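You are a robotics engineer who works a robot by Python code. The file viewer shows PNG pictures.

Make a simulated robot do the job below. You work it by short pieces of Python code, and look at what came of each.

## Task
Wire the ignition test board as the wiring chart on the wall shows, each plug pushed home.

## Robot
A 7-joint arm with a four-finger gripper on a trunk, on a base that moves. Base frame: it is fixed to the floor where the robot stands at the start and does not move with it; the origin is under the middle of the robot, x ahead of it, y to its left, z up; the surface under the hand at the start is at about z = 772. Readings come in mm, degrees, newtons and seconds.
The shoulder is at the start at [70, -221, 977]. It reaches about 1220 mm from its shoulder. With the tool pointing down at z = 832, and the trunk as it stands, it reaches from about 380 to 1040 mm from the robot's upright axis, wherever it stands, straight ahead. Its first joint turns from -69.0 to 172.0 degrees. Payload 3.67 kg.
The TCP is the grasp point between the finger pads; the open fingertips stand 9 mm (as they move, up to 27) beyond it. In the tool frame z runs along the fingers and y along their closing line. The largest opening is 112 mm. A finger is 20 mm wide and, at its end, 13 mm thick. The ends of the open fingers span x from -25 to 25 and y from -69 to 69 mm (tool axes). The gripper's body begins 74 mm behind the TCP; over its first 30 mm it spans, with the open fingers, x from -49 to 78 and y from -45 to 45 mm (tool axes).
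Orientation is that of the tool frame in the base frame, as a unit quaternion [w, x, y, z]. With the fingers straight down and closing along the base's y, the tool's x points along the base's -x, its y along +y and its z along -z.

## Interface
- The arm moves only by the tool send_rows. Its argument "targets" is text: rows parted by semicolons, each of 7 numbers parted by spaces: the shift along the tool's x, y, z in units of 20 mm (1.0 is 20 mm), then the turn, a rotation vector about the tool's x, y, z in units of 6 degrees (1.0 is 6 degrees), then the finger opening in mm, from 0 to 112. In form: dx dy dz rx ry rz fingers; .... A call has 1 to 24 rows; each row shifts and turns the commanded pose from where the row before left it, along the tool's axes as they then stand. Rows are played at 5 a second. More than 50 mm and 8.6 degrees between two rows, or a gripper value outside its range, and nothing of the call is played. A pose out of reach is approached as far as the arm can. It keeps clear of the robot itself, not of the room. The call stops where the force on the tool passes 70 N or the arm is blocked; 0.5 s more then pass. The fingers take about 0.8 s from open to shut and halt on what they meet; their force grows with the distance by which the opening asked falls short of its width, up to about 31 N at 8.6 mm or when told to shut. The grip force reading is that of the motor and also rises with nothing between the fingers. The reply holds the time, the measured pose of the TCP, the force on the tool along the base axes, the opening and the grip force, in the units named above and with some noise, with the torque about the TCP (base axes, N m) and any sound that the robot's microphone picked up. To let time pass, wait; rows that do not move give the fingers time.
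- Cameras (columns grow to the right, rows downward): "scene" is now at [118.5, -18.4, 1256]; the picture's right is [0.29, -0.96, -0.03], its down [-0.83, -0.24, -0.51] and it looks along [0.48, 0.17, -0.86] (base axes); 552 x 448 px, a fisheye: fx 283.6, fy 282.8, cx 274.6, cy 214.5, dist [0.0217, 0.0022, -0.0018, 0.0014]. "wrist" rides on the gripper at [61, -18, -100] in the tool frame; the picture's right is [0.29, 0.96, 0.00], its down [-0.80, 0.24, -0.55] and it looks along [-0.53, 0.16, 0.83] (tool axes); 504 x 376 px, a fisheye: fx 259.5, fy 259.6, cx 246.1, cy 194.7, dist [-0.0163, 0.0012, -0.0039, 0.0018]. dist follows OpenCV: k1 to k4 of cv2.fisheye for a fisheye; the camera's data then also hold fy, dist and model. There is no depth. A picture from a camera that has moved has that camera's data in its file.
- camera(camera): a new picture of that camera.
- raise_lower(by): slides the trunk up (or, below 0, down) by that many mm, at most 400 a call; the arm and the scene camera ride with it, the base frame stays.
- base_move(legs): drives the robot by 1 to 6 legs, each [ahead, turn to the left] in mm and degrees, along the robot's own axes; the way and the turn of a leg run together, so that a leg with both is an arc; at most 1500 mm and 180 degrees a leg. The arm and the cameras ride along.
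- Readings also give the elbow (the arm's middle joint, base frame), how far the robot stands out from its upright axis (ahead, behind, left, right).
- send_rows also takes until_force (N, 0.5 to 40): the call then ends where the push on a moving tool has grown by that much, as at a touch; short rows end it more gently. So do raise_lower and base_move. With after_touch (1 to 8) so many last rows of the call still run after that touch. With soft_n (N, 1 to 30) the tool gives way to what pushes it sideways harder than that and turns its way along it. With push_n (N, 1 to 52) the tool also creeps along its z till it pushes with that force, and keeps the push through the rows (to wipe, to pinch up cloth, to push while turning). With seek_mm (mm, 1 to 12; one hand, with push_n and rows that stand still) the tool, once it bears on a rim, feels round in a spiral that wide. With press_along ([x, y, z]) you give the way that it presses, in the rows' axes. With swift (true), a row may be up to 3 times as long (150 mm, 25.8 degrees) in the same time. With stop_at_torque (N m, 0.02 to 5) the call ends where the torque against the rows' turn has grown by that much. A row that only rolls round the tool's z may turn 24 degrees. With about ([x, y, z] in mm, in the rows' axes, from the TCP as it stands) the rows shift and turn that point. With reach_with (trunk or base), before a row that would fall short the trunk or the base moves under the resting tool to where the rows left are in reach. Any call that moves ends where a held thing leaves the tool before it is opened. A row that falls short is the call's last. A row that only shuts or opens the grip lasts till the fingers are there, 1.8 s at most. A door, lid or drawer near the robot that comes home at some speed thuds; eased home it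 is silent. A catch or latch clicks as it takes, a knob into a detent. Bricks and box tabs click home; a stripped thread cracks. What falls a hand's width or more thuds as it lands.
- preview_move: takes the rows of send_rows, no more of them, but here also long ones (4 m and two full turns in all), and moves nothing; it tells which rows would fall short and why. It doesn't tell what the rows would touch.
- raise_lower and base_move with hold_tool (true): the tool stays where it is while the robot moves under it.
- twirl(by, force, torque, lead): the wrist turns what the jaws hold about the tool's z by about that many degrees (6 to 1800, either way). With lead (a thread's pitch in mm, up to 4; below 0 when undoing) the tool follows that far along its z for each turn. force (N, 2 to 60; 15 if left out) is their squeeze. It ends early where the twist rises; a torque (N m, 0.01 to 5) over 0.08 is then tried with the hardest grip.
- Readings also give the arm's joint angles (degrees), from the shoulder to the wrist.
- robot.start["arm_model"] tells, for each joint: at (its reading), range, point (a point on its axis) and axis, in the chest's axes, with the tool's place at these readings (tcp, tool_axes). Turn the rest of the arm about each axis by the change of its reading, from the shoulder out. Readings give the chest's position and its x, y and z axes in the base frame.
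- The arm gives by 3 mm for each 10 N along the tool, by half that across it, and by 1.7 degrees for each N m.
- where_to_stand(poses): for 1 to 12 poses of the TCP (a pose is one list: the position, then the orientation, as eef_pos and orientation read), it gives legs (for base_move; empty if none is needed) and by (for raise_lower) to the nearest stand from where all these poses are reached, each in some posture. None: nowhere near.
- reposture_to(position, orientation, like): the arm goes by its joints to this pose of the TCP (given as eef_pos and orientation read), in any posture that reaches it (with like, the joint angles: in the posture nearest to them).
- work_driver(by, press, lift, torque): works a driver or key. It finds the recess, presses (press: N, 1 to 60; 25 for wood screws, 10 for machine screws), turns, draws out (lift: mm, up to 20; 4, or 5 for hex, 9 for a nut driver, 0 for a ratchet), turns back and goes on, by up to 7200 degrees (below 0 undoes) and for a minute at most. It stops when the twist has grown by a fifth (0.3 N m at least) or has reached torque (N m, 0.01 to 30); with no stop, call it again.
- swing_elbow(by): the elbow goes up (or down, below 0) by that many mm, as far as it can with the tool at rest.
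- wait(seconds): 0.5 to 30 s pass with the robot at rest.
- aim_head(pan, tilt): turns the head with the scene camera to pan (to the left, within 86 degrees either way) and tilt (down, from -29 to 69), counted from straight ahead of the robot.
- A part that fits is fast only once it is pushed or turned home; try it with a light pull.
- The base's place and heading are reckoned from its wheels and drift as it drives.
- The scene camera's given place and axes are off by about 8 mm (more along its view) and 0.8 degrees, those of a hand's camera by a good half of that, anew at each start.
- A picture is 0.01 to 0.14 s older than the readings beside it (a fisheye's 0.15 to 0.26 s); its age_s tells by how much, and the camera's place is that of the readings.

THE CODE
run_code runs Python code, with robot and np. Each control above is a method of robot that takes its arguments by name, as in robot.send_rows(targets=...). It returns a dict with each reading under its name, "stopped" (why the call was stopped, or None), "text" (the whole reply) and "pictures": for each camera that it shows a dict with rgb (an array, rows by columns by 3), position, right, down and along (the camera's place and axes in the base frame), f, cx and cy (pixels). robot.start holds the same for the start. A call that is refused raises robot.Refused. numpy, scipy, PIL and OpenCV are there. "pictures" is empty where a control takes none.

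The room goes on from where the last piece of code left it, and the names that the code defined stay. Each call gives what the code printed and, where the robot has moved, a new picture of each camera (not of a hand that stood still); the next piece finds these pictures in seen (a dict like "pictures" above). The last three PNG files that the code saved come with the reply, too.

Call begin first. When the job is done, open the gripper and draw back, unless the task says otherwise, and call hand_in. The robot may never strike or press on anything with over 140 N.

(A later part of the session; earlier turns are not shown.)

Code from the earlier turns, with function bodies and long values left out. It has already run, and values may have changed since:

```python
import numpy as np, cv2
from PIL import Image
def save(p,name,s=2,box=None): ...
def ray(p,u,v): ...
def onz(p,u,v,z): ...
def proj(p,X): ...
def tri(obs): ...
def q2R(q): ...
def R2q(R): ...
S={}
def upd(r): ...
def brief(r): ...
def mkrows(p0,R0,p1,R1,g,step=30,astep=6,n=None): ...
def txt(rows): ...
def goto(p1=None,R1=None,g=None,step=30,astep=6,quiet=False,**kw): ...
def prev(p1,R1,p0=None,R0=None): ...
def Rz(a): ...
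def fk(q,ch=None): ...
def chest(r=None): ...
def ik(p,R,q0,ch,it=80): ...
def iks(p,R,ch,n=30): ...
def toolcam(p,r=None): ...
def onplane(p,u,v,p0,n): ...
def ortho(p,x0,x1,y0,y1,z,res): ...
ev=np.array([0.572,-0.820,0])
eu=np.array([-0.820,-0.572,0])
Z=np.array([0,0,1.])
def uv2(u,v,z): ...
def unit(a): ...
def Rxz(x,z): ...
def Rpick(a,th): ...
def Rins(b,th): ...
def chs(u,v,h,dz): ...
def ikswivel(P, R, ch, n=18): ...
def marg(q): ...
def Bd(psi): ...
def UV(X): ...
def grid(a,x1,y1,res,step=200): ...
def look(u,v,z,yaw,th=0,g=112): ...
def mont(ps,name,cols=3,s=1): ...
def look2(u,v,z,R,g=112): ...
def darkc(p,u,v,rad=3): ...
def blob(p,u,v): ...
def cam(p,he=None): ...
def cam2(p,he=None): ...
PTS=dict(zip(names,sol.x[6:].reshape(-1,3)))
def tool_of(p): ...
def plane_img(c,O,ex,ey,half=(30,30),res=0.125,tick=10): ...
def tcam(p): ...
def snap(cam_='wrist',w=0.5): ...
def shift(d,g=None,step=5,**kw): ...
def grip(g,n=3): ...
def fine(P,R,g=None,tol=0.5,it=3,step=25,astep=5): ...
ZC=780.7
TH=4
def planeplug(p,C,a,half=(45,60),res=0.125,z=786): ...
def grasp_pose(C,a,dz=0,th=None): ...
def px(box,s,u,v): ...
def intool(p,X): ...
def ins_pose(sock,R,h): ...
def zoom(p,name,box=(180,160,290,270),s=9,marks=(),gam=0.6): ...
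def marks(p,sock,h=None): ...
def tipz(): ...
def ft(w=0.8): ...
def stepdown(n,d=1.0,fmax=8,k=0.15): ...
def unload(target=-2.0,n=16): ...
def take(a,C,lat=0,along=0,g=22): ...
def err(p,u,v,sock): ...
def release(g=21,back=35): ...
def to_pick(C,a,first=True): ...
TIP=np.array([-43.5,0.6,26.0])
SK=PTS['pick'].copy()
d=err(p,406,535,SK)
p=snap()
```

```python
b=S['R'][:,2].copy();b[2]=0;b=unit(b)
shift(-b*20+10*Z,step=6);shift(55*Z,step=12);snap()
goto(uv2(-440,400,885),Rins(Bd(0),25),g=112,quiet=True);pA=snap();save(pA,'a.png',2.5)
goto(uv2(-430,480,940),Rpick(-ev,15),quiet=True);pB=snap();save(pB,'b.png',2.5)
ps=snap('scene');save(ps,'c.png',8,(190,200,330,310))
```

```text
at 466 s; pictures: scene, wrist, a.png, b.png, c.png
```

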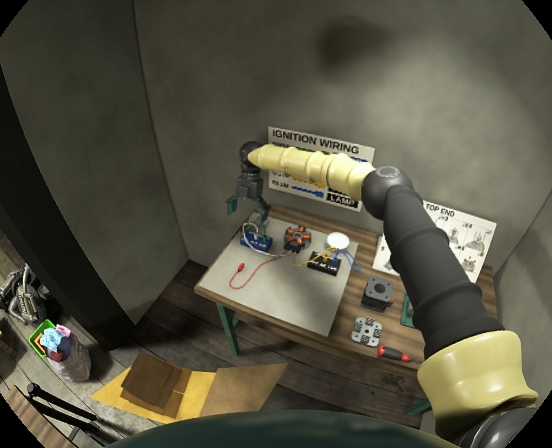

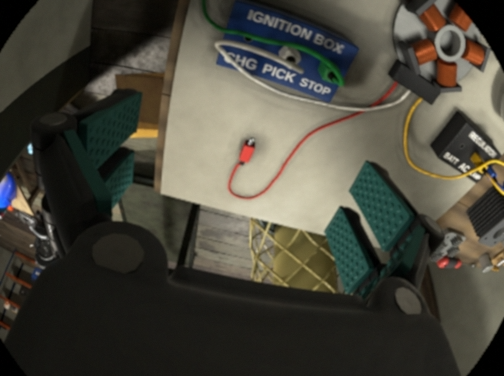

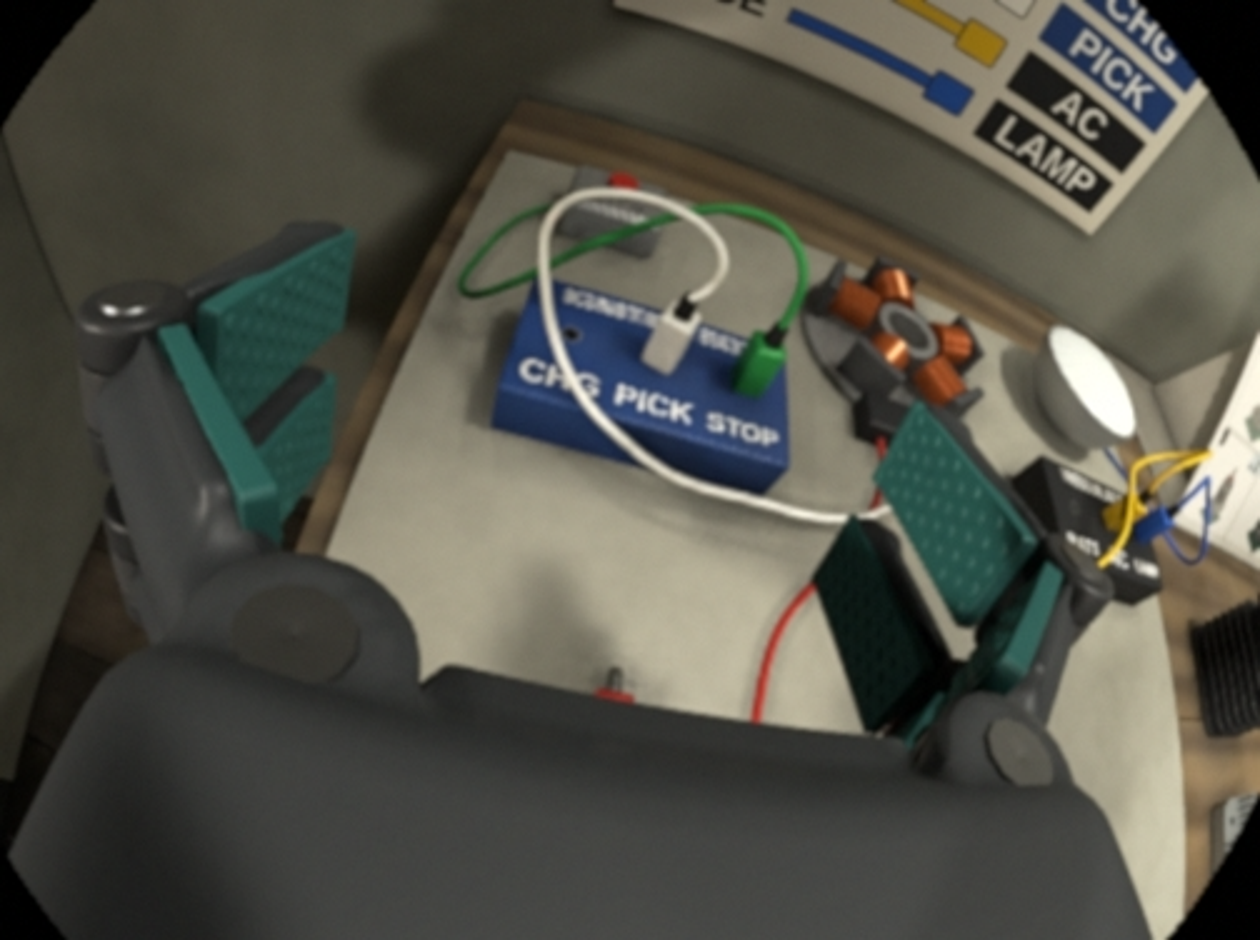

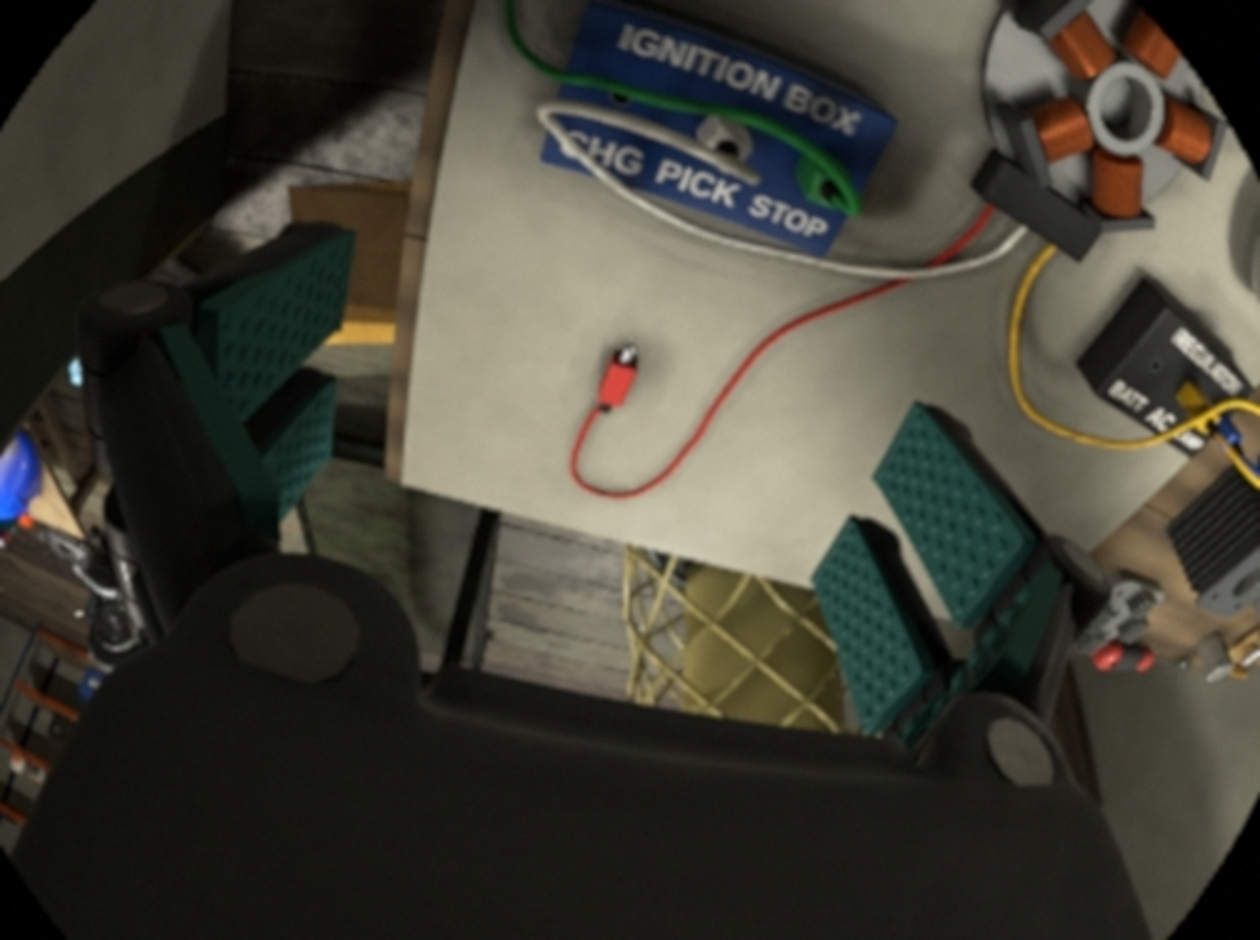

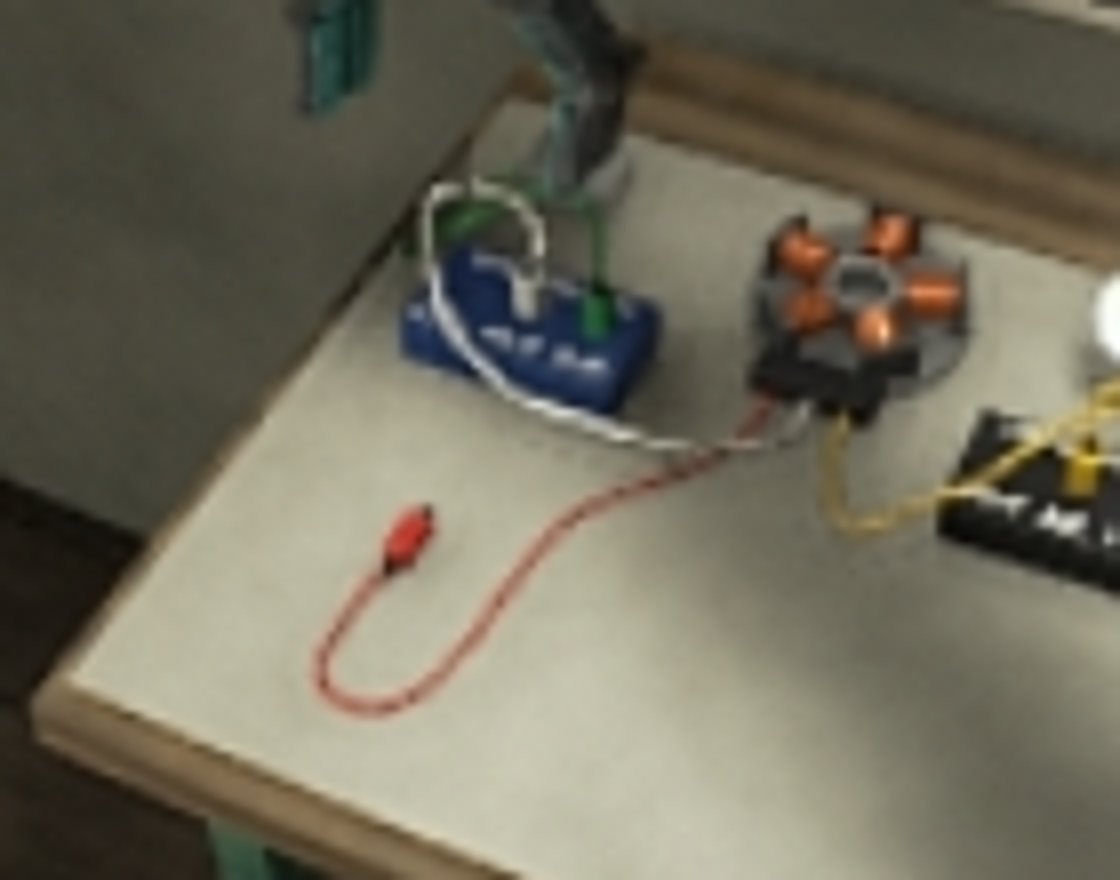

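```python
def dens(pts,n=30):
    pts=np.array(pts,float)/2.5-0.3;return np.vstack([np.linspace(pts[i],pts[i+1],n,endpoint=False) for i in range(len(pts)-1)])
wA=[(705,292),(724,262),(712,232),(680,208),(640,195),(600,192),(565,203),(546,232),(543,270),(549,320),(566,370),(600,420),(650,462),(700,487),(760,505),(830,518)]
wB=[(745,168),(752,177),(715,155),(680,137),(640,121),(600,110),(565,106),(545,112),(556,135),(585,165),(630,196),(690,228),(750,247),(830,265),(900,274),(970,268)]
gA=[(790,315),(803,275),(793,240),(765,217),(725,208),(680,215),(640,228),(590,246),(540,270),(490,291),(465,285)]
gB=[(845,203),(853,205),(835,175),(800,145),(760,122),(720,112),(660,100),(600,85),(555,75),(525,55),(510,20)]
def curve(A,B):
    cA,cB=cam(pA),cam(pB);dB=dens(B);rB=np.array([ray(cB,*x) for x in dB]);out=[]
    for k,x in enumerate(A):
        u,v=np.array(x)/2.5-.3;d=ray(cA,u,v);n=unit(np.cross(d,cB['position']-cA['position']));e=rB@n
        idx=np.nonzero(e[:-1]*e[1:]<0)[0]
        print(x,[UV(tri([(cA,u,v),(cB,*dB[i])])[0]) for i in idx])
curve(wA,wB);print();curve(gA,gB)
```

```text
(705, 292) [array([-406.8,  505.9,  839.7]), array([-412.1,  488.5,  853.5])]
(724, 262) [array([-409.7,  493.2,  863.8])]
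(712, 232) [array([-412.5,  512.6,  860.5]), array([-416.8,  496.2,  871.1])]
(680, 208) [array([-425.2,  515.8,  863.6]), array([-428.3,  499. ,  874.1])]
(640, 195) [array([-439.,  517.,  863.]), array([-440.7,  501.5,  872.7])]
(600, 192) [array([-451.9,  516. ,  860.2]), array([-452.3,  504.3,  867.7])]
(565, 203) [array([-462.1,  511.8,  854.9]), array([-462. ,  507.9,  857.5])]
(546, 232) [array([-465.5,  506.9,  844.5]), array([-465.5,  506.6,  844.7])]
(543, 270) [array([-463.1,  504.8,  829.4]), array([-462.9,  498.7,  834.6])]
(549, 320) [array([-456.1,  500.9,  809.8]), array([-456.4,  488.7,  821.9])]
(566, 370) [array([-444.7,  496.1,  790.6]), array([-446. ,  478.7,  810.4])]
(600, 420) [array([-425.6,  490.3,  773. ]), array([-429.9,  469.3,  800.1])]
(650, 462) [array([-400. ,  483.8,  762.6]), array([-408.2,  462.1,  793.2])]
(700, 487) [array([-387. ,  460.2,  788.5])]
(760, 505) [array([-360. ,  461.9,  784.6])]
(830, 518) [array([-324.2,  468. ,  779.6])]

(790, 315) [array([-373.5,  509.2,  839.8]), array([-372.9,  510.2,  839. ])]
(803, 275) []
(793, 240) [array([-384.8,  516.9,  866.2]), array([-384.2,  518.4,  865.3])]
(765, 217) [array([-395.2,  524.3,  866.5])]
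(725, 208) [array([-408.7,  526.9,  862.9])]
(680, 215) [array([-422.7,  524.5,  855.3])]
(640, 228) [array([-434.5,  520.7,  847.3])]
(590, 246) [array([-449.3,  516.9,  836. ])]
(540, 270) [array([-464.5,  512.7,  822.1])]
(490, 291) [array([-481.2,  512.7,  805.3])]
(465, 285) []
at 466 s; pictures: none, as the robot has not moved
```

```python
C=PTS['red'].copy();C[2]=ZC;a=ev.copy()
Pm=uv2(-408,350,930)
goto(Pm,Rpick(Rz(30)@-ev,0),g=60,quiet=True)
goto(Pm,Rpick(Rz(120)@-ev,0),g=60,astep=8,quiet=True)
P,R=grasp_pose(C,a,40)
goto(P+30*Z,R,astep=8,quiet=True)
p=fine(P,R,g=60,it=1)
Image.fromarray(planeplug(p,C,a,half=(60,70),res=0.15)).save('a.png')
```

```text
at [-407.9  349.7  842.4] err [ 1.1 -1.9  1. ] 0.25 F [ 0.  -0.4  0.2] w 60.4 J [87.4, 15.4, 66.1, 83.0, 85.9, 66.1, -80.7]
at 474 s; pictures: scene, wrist, a.png
```

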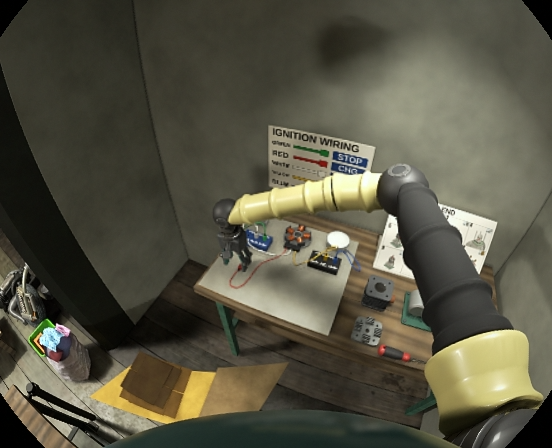

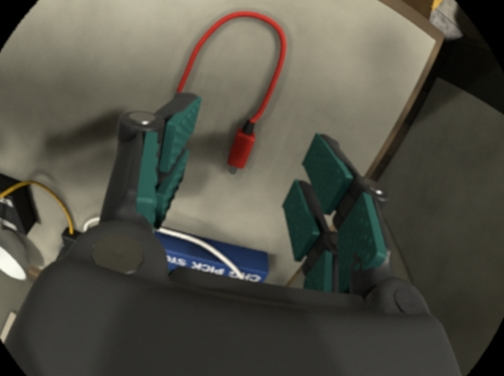

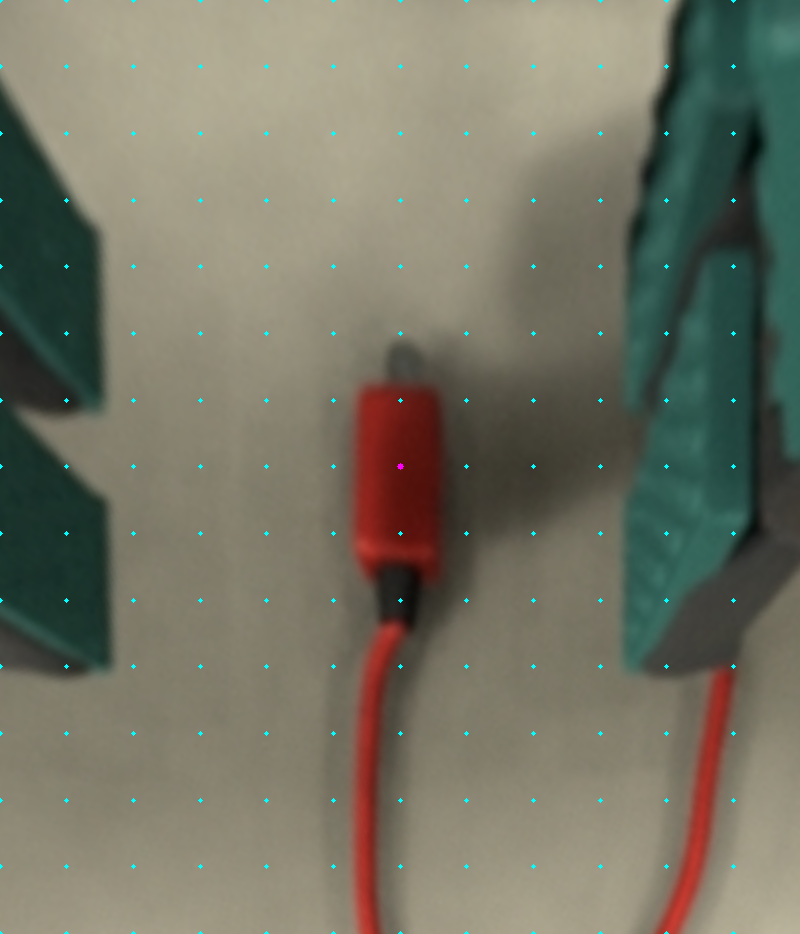

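```python
a=Rz(-0.8)@ev;C=C-eu*0.2
P,R=grasp_pose(C,a,7);P=P-a*2.5
p=fine(P,R,g=26,it=2,step=10)
Image.fromarray(planeplug(p,C,a)).save('a.png')
```

```text
at [-408.6  345.   807.2] err [ 0.1  0.1 -1.2] 0.39 F [-0.3 -0.3  0.4] w 25.7 J [85.2, 14.5, 65.1, 81.4, 84.7, 63.9, -79.6]
at 476 s; pictures: scene, wrist, a.png
```

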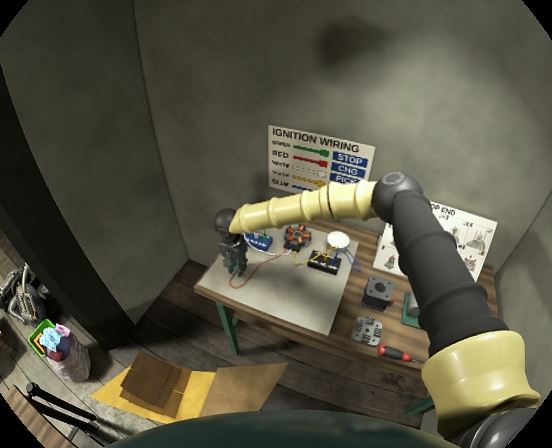

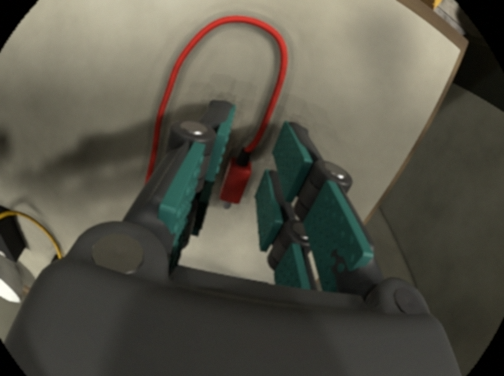

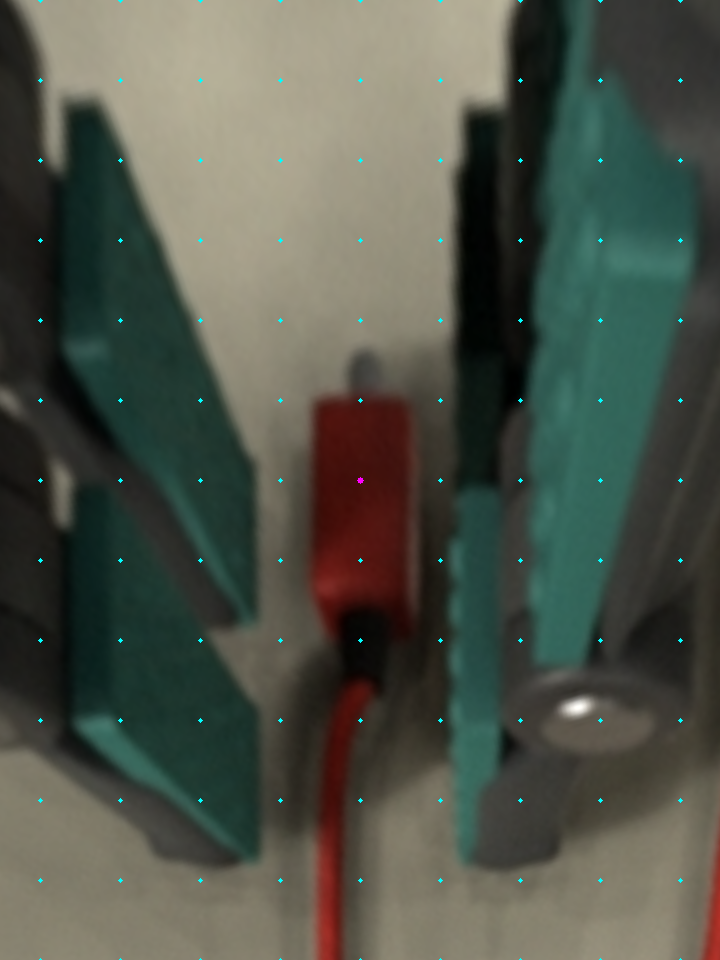

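```python
p=take(a,C,0.5,-1.5)
zoom(p,'a.png',marks=[(proj(tcam(p),TIP),(0,255,255))],gam=0.8)
```

```text
touch [-409.   344.3  801.2] [0.2, 0.6, 0.6] True
[-407.7  344.1  801.4] [-0.8  0.6 -0.6]
w 13.4 30.4 [-0.3, -0.6, -0.6]
[-407.1  344.1  801.7] [-0.5 -0.2  0.1] axis [-0.998  0.003  0.067]
at 485 s; pictures: scene, wrist, a.png
```

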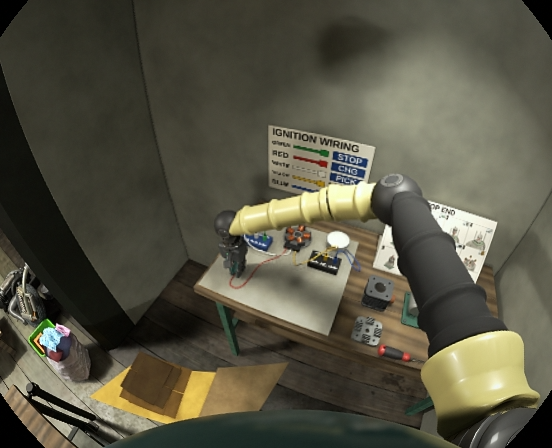

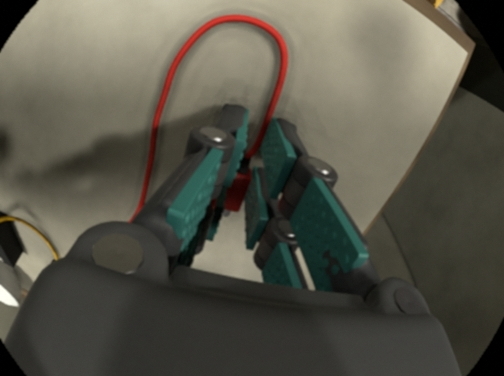

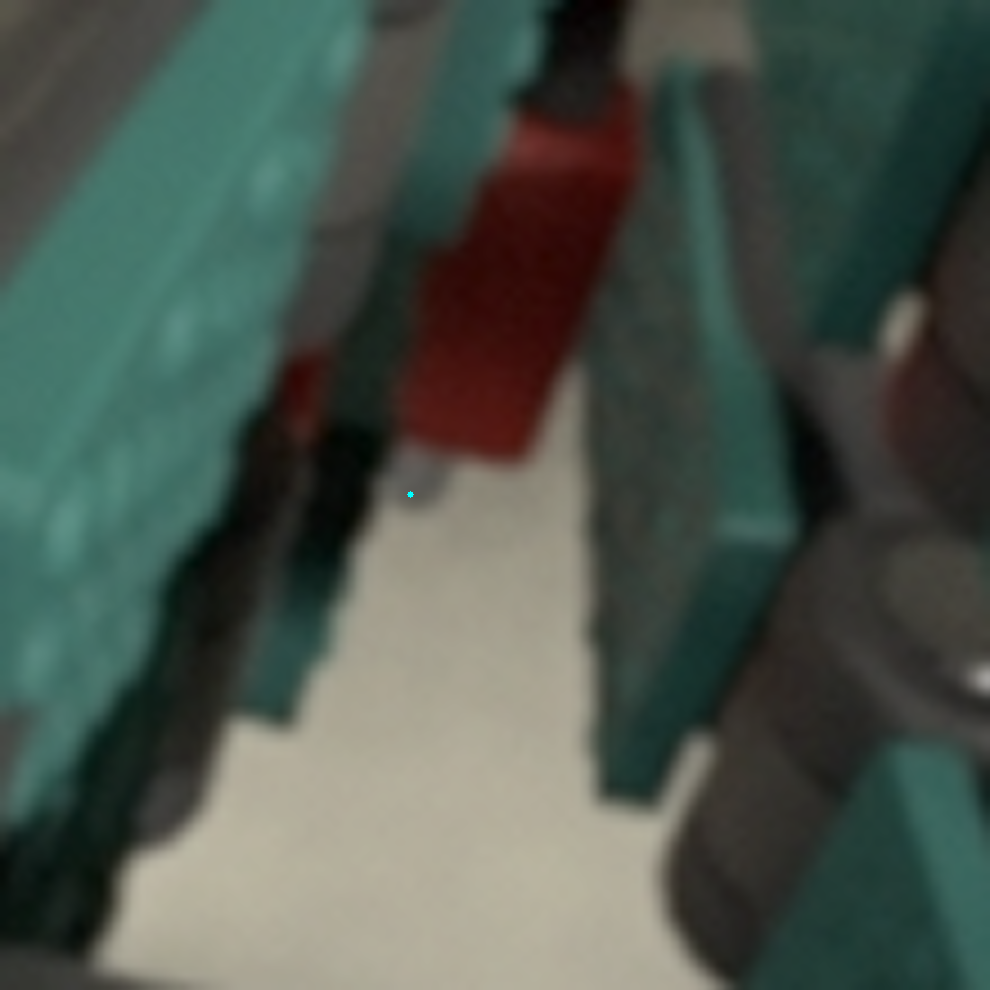

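```python
TIP=np.array([-44.7,0.6,26.4])
shift([0,0,30],step=8)
Pm=uv2(-400,345,915)
goto(Pm,None,step=12,quiet=True);p1=snap();s1=snap('scene');print(p1['F'])
goto(uv2(-400,350,920),Rpick(Rz(-90)@ev,TH),astep=5,quiet=True);p2=snap();s2=snap('scene');print(p2['F'])
r=goto(uv2(-405,360,920),Rpick(Rz(-172)@ev,TH),astep=5);p3=snap();s3=snap('scene');print(p3['F'])
mont([p1,p2,p3],'a.png')
Image.fromarray(np.hstack([s['rgb'][190:340,190:340] for s in (s1,s2,s3)])).resize((1575,525),Image.BICUBIC).save('b.png')
```

```text
[ 0.5 -1.1 -1. ]
[ 0.   0.6 -0.5]
t 497.6 pos [536.3, -63.2, 918.8] q [-0.01, 0.916, -0.4, -0.033] F [-0.2, 0.0, 0.6] T [0.03, -0.01, 0.0] w 13.4 ff 30.6 stop None
   J [95.3, 16.0, 63.2, 82.1, 103.4, 66.6, 82.6] elbow [173.6, -310.1, 1332.8]
[ 0.5  0.3 -0.9]
at 499 s; pictures: scene, wrist, a.png, b.png
```

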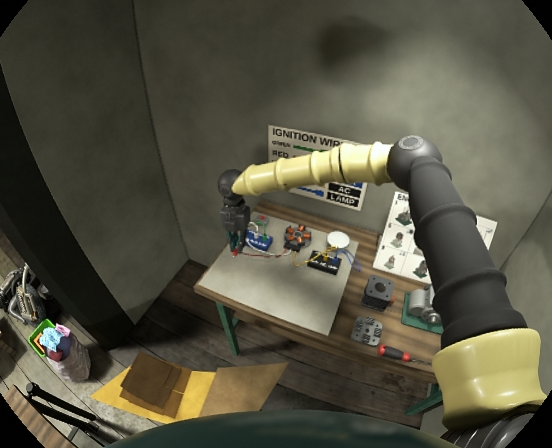

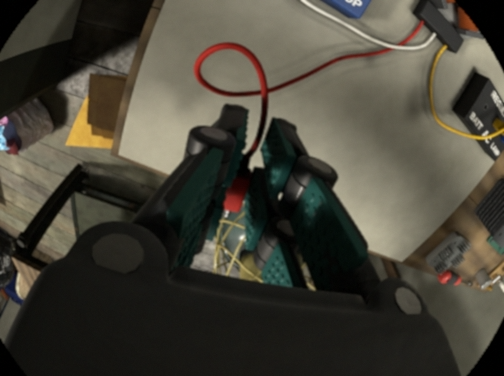

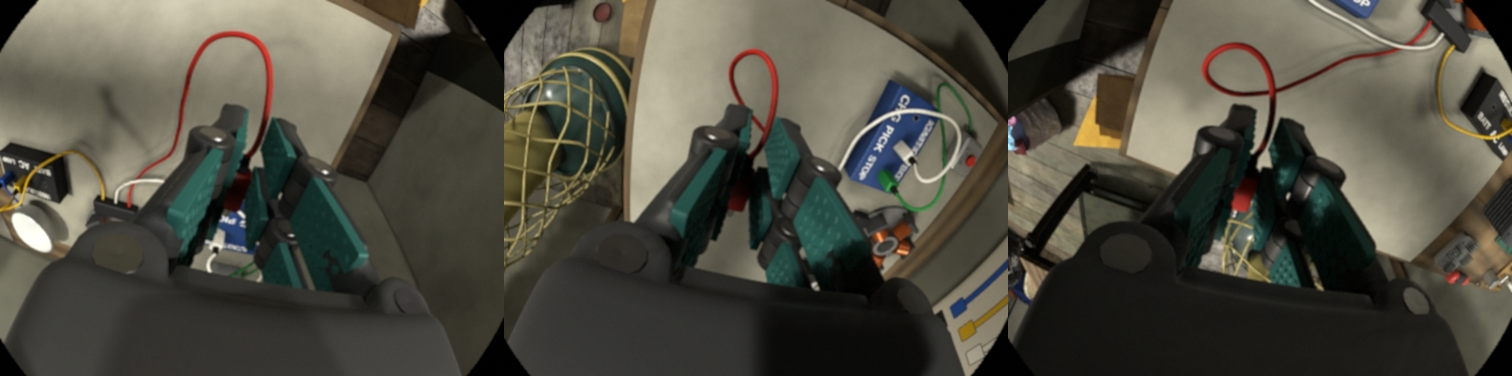

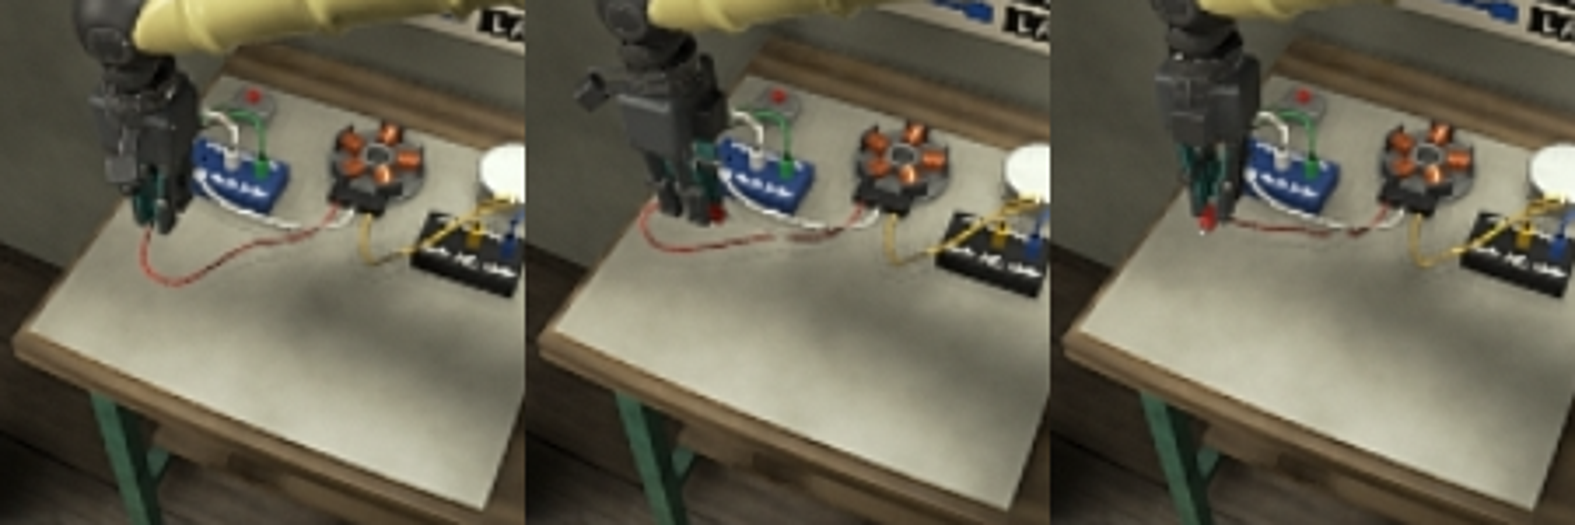

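```python
R1=Rins(Bd(8),TH);Pmid=uv2(-425,400,905)
print(prev(Pmid,R1))
r=goto(Pmid,R1,step=15,astep=5);p=snap();save(p,'a.png',2);print(p['F'])
SK=PTS['chg'].copy()
def tipto(u,v,z,step=4,**kw):
    r=goto(uv2(u,v,z)-R1@TIP,R1,step=step,quiet=True,**kw);p=snap();print('tip',UV(tipz()),'F',UV(p['F']),r['stopped'],S['r']['joint angles']);return p
p=tipto(-439,470,835,step=8);save(p,'b.png',2)
```

```text
every row is in reach
t 502.6 pos [577.1, -83.2, 904.9] q [0.273, 0.671, -0.292, 0.625] F [0.3, -0.9, 0.3] T [0.0, -0.04, 0.0] w 13.4 ff 30.7 stop None
   J [94.7, -5.8, 34.4, 88.9, 27.3, 96.9, 147.3] elbow [262.7, -144.3, 1312.1]
[-0.8  0.1  0.5]
tip [-439.5  469.6  836.6] F [-0.1 -0.1 -0.4] None [91.0, -5.8, 32.5, 80.4, 25.4, 91.2, 146.4]
at 505 s; pictures: scene, wrist, a.png, b.png
```

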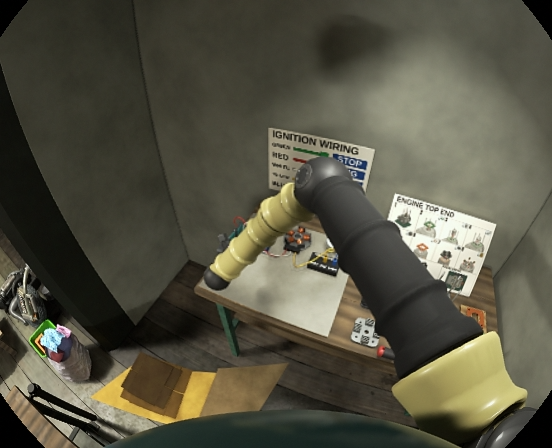

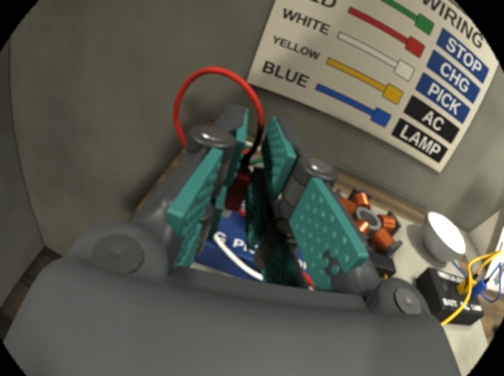

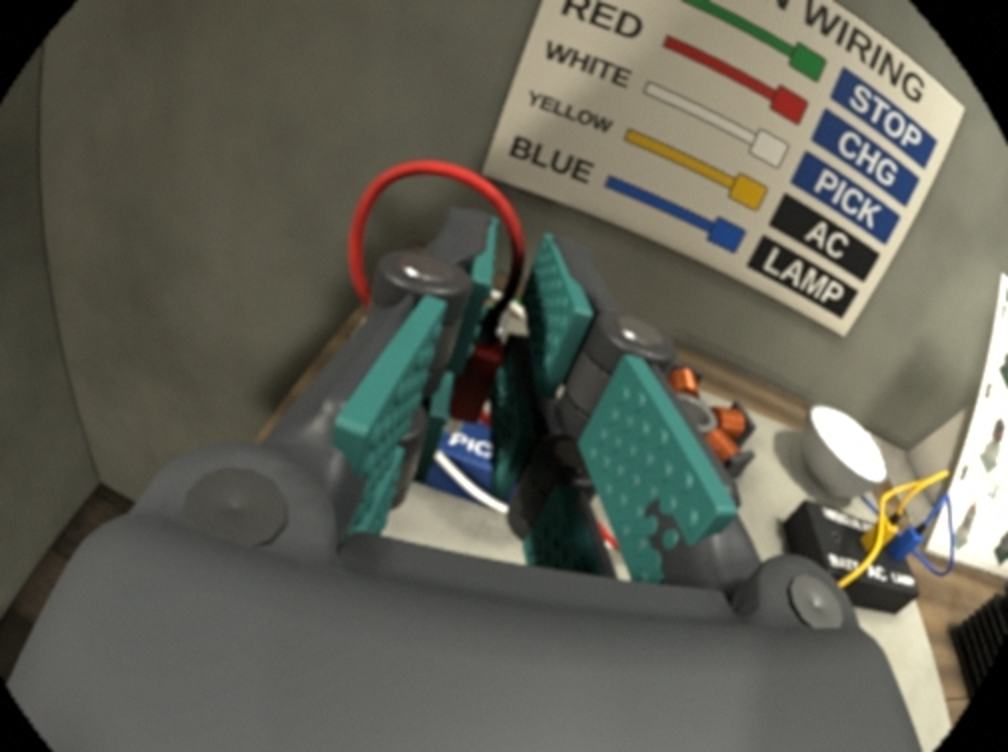

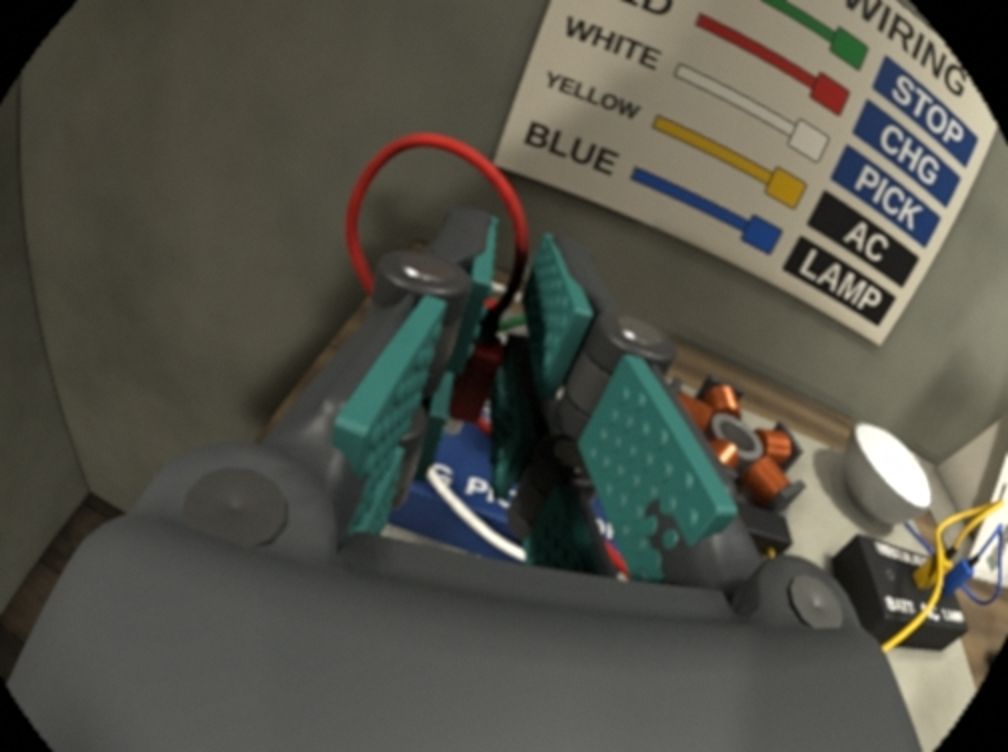

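```python
p1=tipto(-441,490,828,step=2.5,until_force=5);zoom(p1,'a.png',box=(150,120,330,300),s=5.5,marks=marks(p1,SK),gam=0.6)
p=tipto(-443,499,819,step=2,until_force=5);zoom(p,'b.png',box=(150,120,330,300),s=5.5,marks=marks(p,SK),gam=0.6)
```

```text
tip [-438.5  489.6  828.2] F [ 0.1 -0.4 -0.3] None [90.0, -5.4, 32.0, 77.6, 24.6, 89.1, 146.0]
tip [-443.9  499.4  818.1] F [0.4 0.9 0.3] None [88.7, -5.7, 31.7, 75.0, 24.2, 87.7, 145.6]
at 510 s; pictures: scene, wrist, a.png, b.png
```

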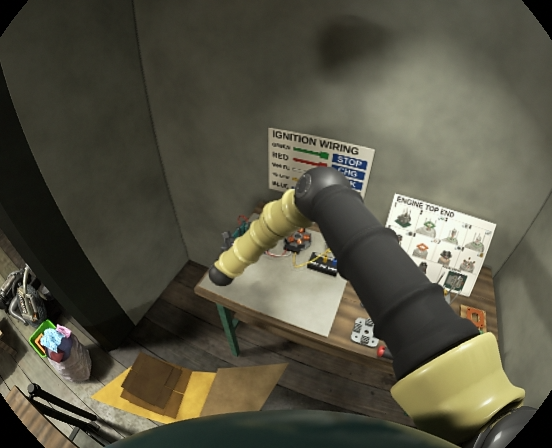

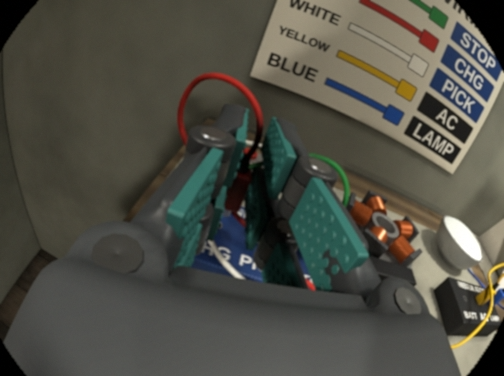

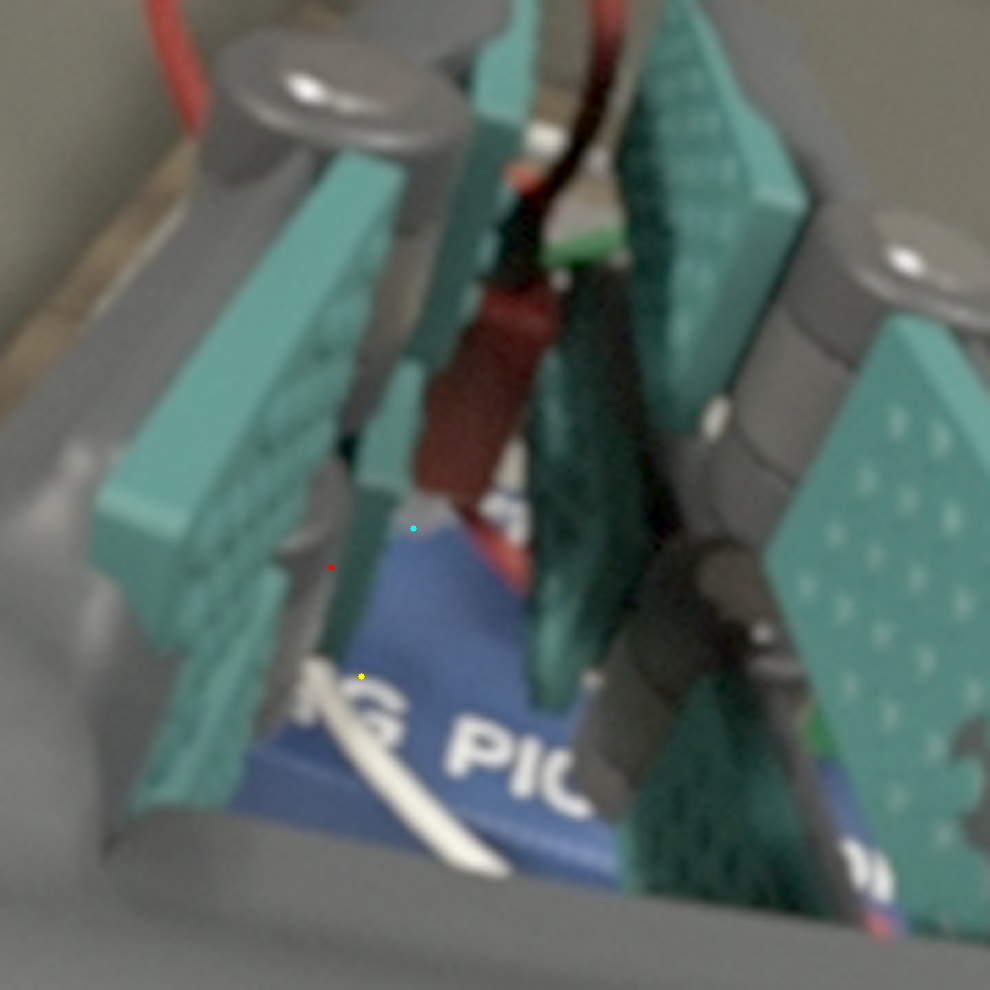

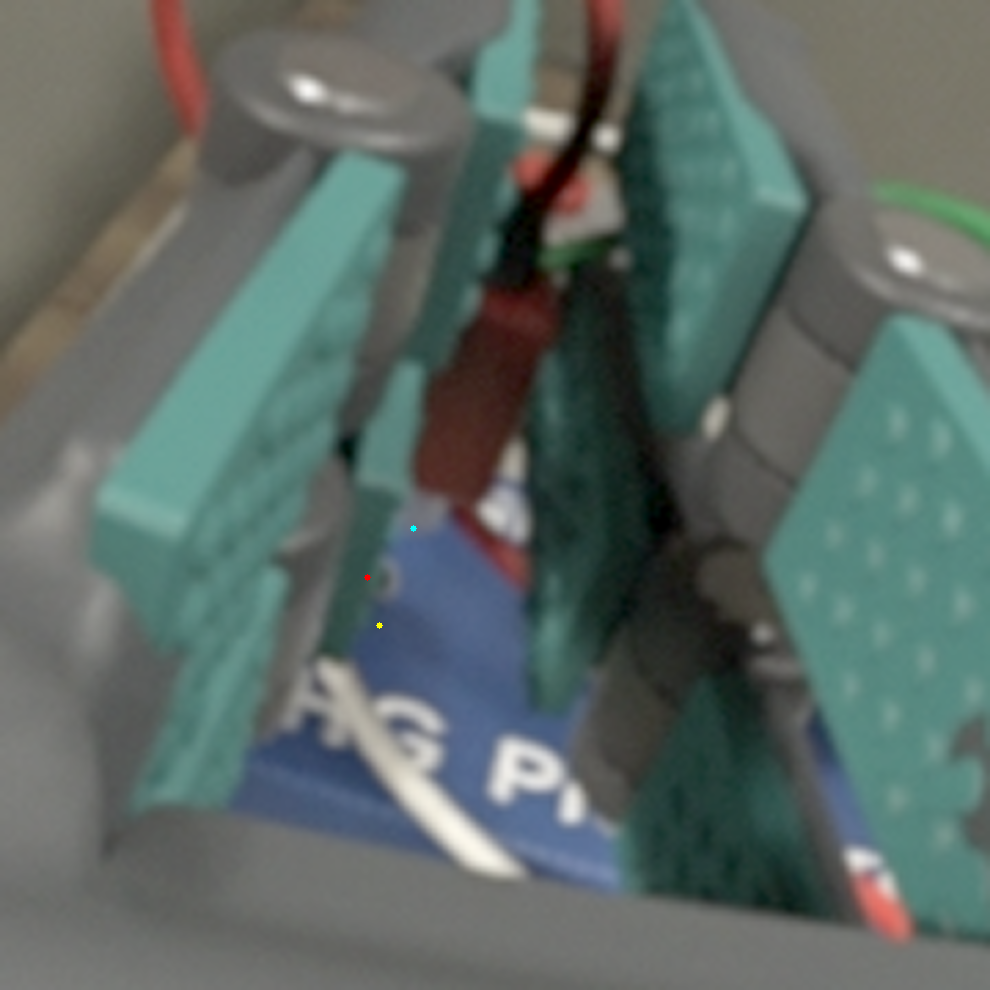

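```python
p1=tipto(-447.3,506.2,815,step=2,until_force=5)
p=tipto(-447.3,506.2,806,step=1.5,until_force=5);zoom(p,'a.png',marks=marks(p,SK),gam=0.6)
```

```text
tip [-446.1  505.1  815.2] F [-0.  -0.2  0.2] None [88.2, -5.8, 31.7, 73.5, 24.1, 86.7, 145.3]
tip [-448.   506.1  806.5] F [-0.4  0.1  0.1] None [87.3, -5.9, 31.5, 72.5, 23.8, 86.5, 145.4]
at 515 s; pictures: scene, wrist, a.png
```

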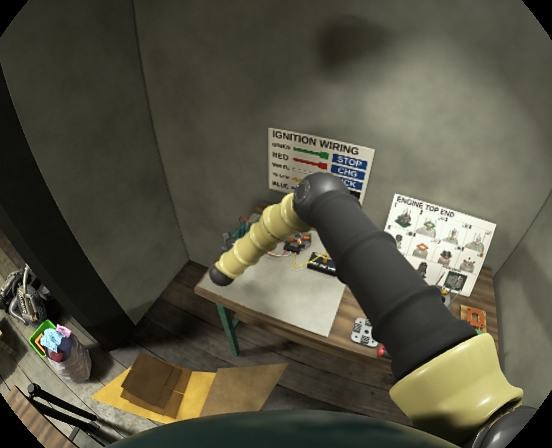

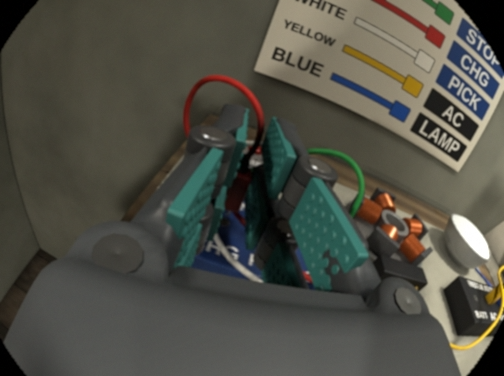

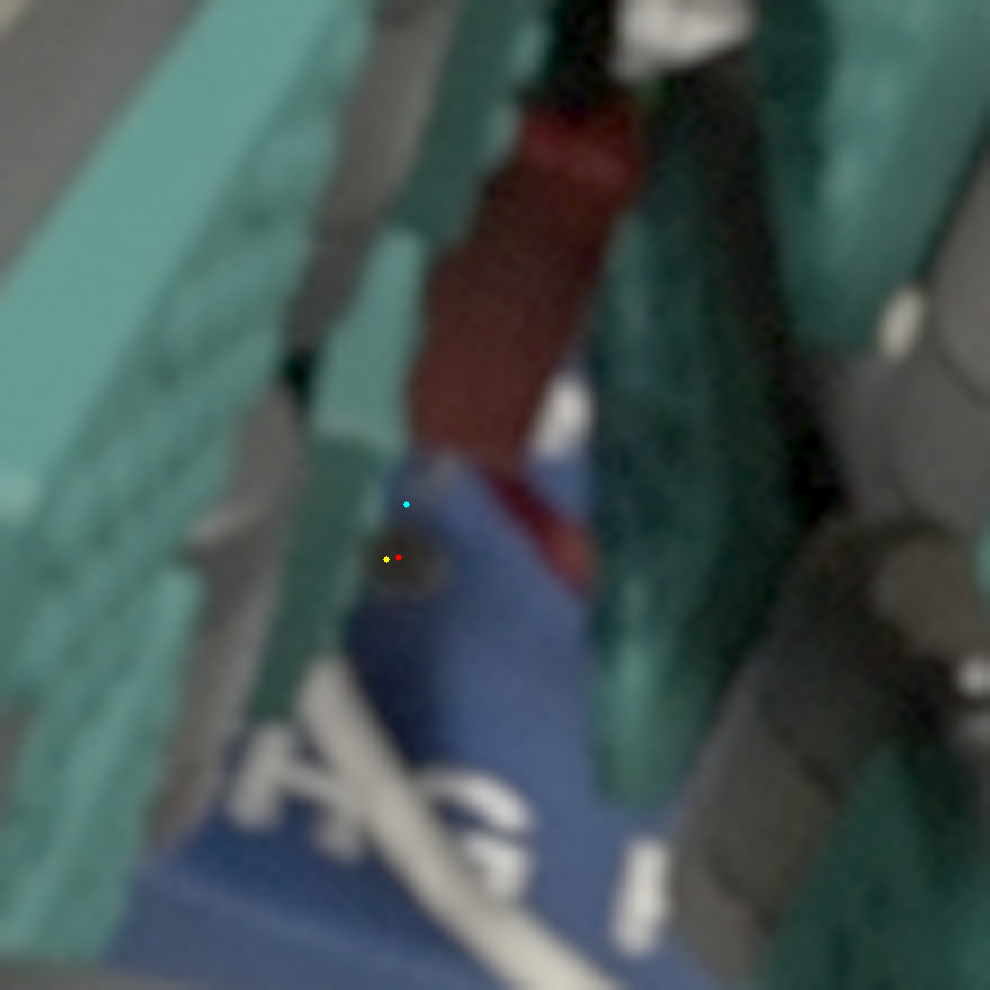

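```python
d=err(p,403,560,SK)
shift(-3*Z+d*0.7,step=1.5);p=snap();print(UV(tipz()))
stepdown(8,fmax=5)
p=snap();zoom(p,'a.png',marks=marks(p,SK),gam=0.5)
```

```text
socket - tip [ 1.2  0.5 -5.8]
[-446.9  505.4  803.1]
0 tip [-447.9  505.5  801.5] Fuvz [ 1.  -0.2  0.6] Tuvz [0.01 0.01 0.04] 13.4 [] 
1 tip [-446.7  506.1  801.6] Fuvz [ 1.1 -0.2  0.2] Tuvz [ 0.01  0.03 -0.01] 13.4 [] 
2 tip [-448.6  507.3  799.1] Fuvz [-0.2  0.3  0.2] Tuvz [ 0.05  0.02 -0.01] 13.4 [] 
3 tip [-448.7  507.3  799.1] Fuvz [-0.2  0.5  1. ] Tuvz [ 0.   -0.01  0.01] 13.4 [] 
4 tip [-446.3  506.3  799.4] Fuvz [-1.   2.1  2. ] Tuvz [0.11 0.04 0.  ] 13.4 [] 
5 tip [-447.8  506.1  798.1] Fuvz [-0.2 -0.2  3.1] Tuvz [0.07 0.03 0.01] 13.4 [] 
6 tip [-447.8  506.   797.6] Fuvz [0.3 0.1 5.7] Tuvz [0.11 0.04 0.  ] 13.4 []
at 524 s; pictures: scene, wrist, a.png
```

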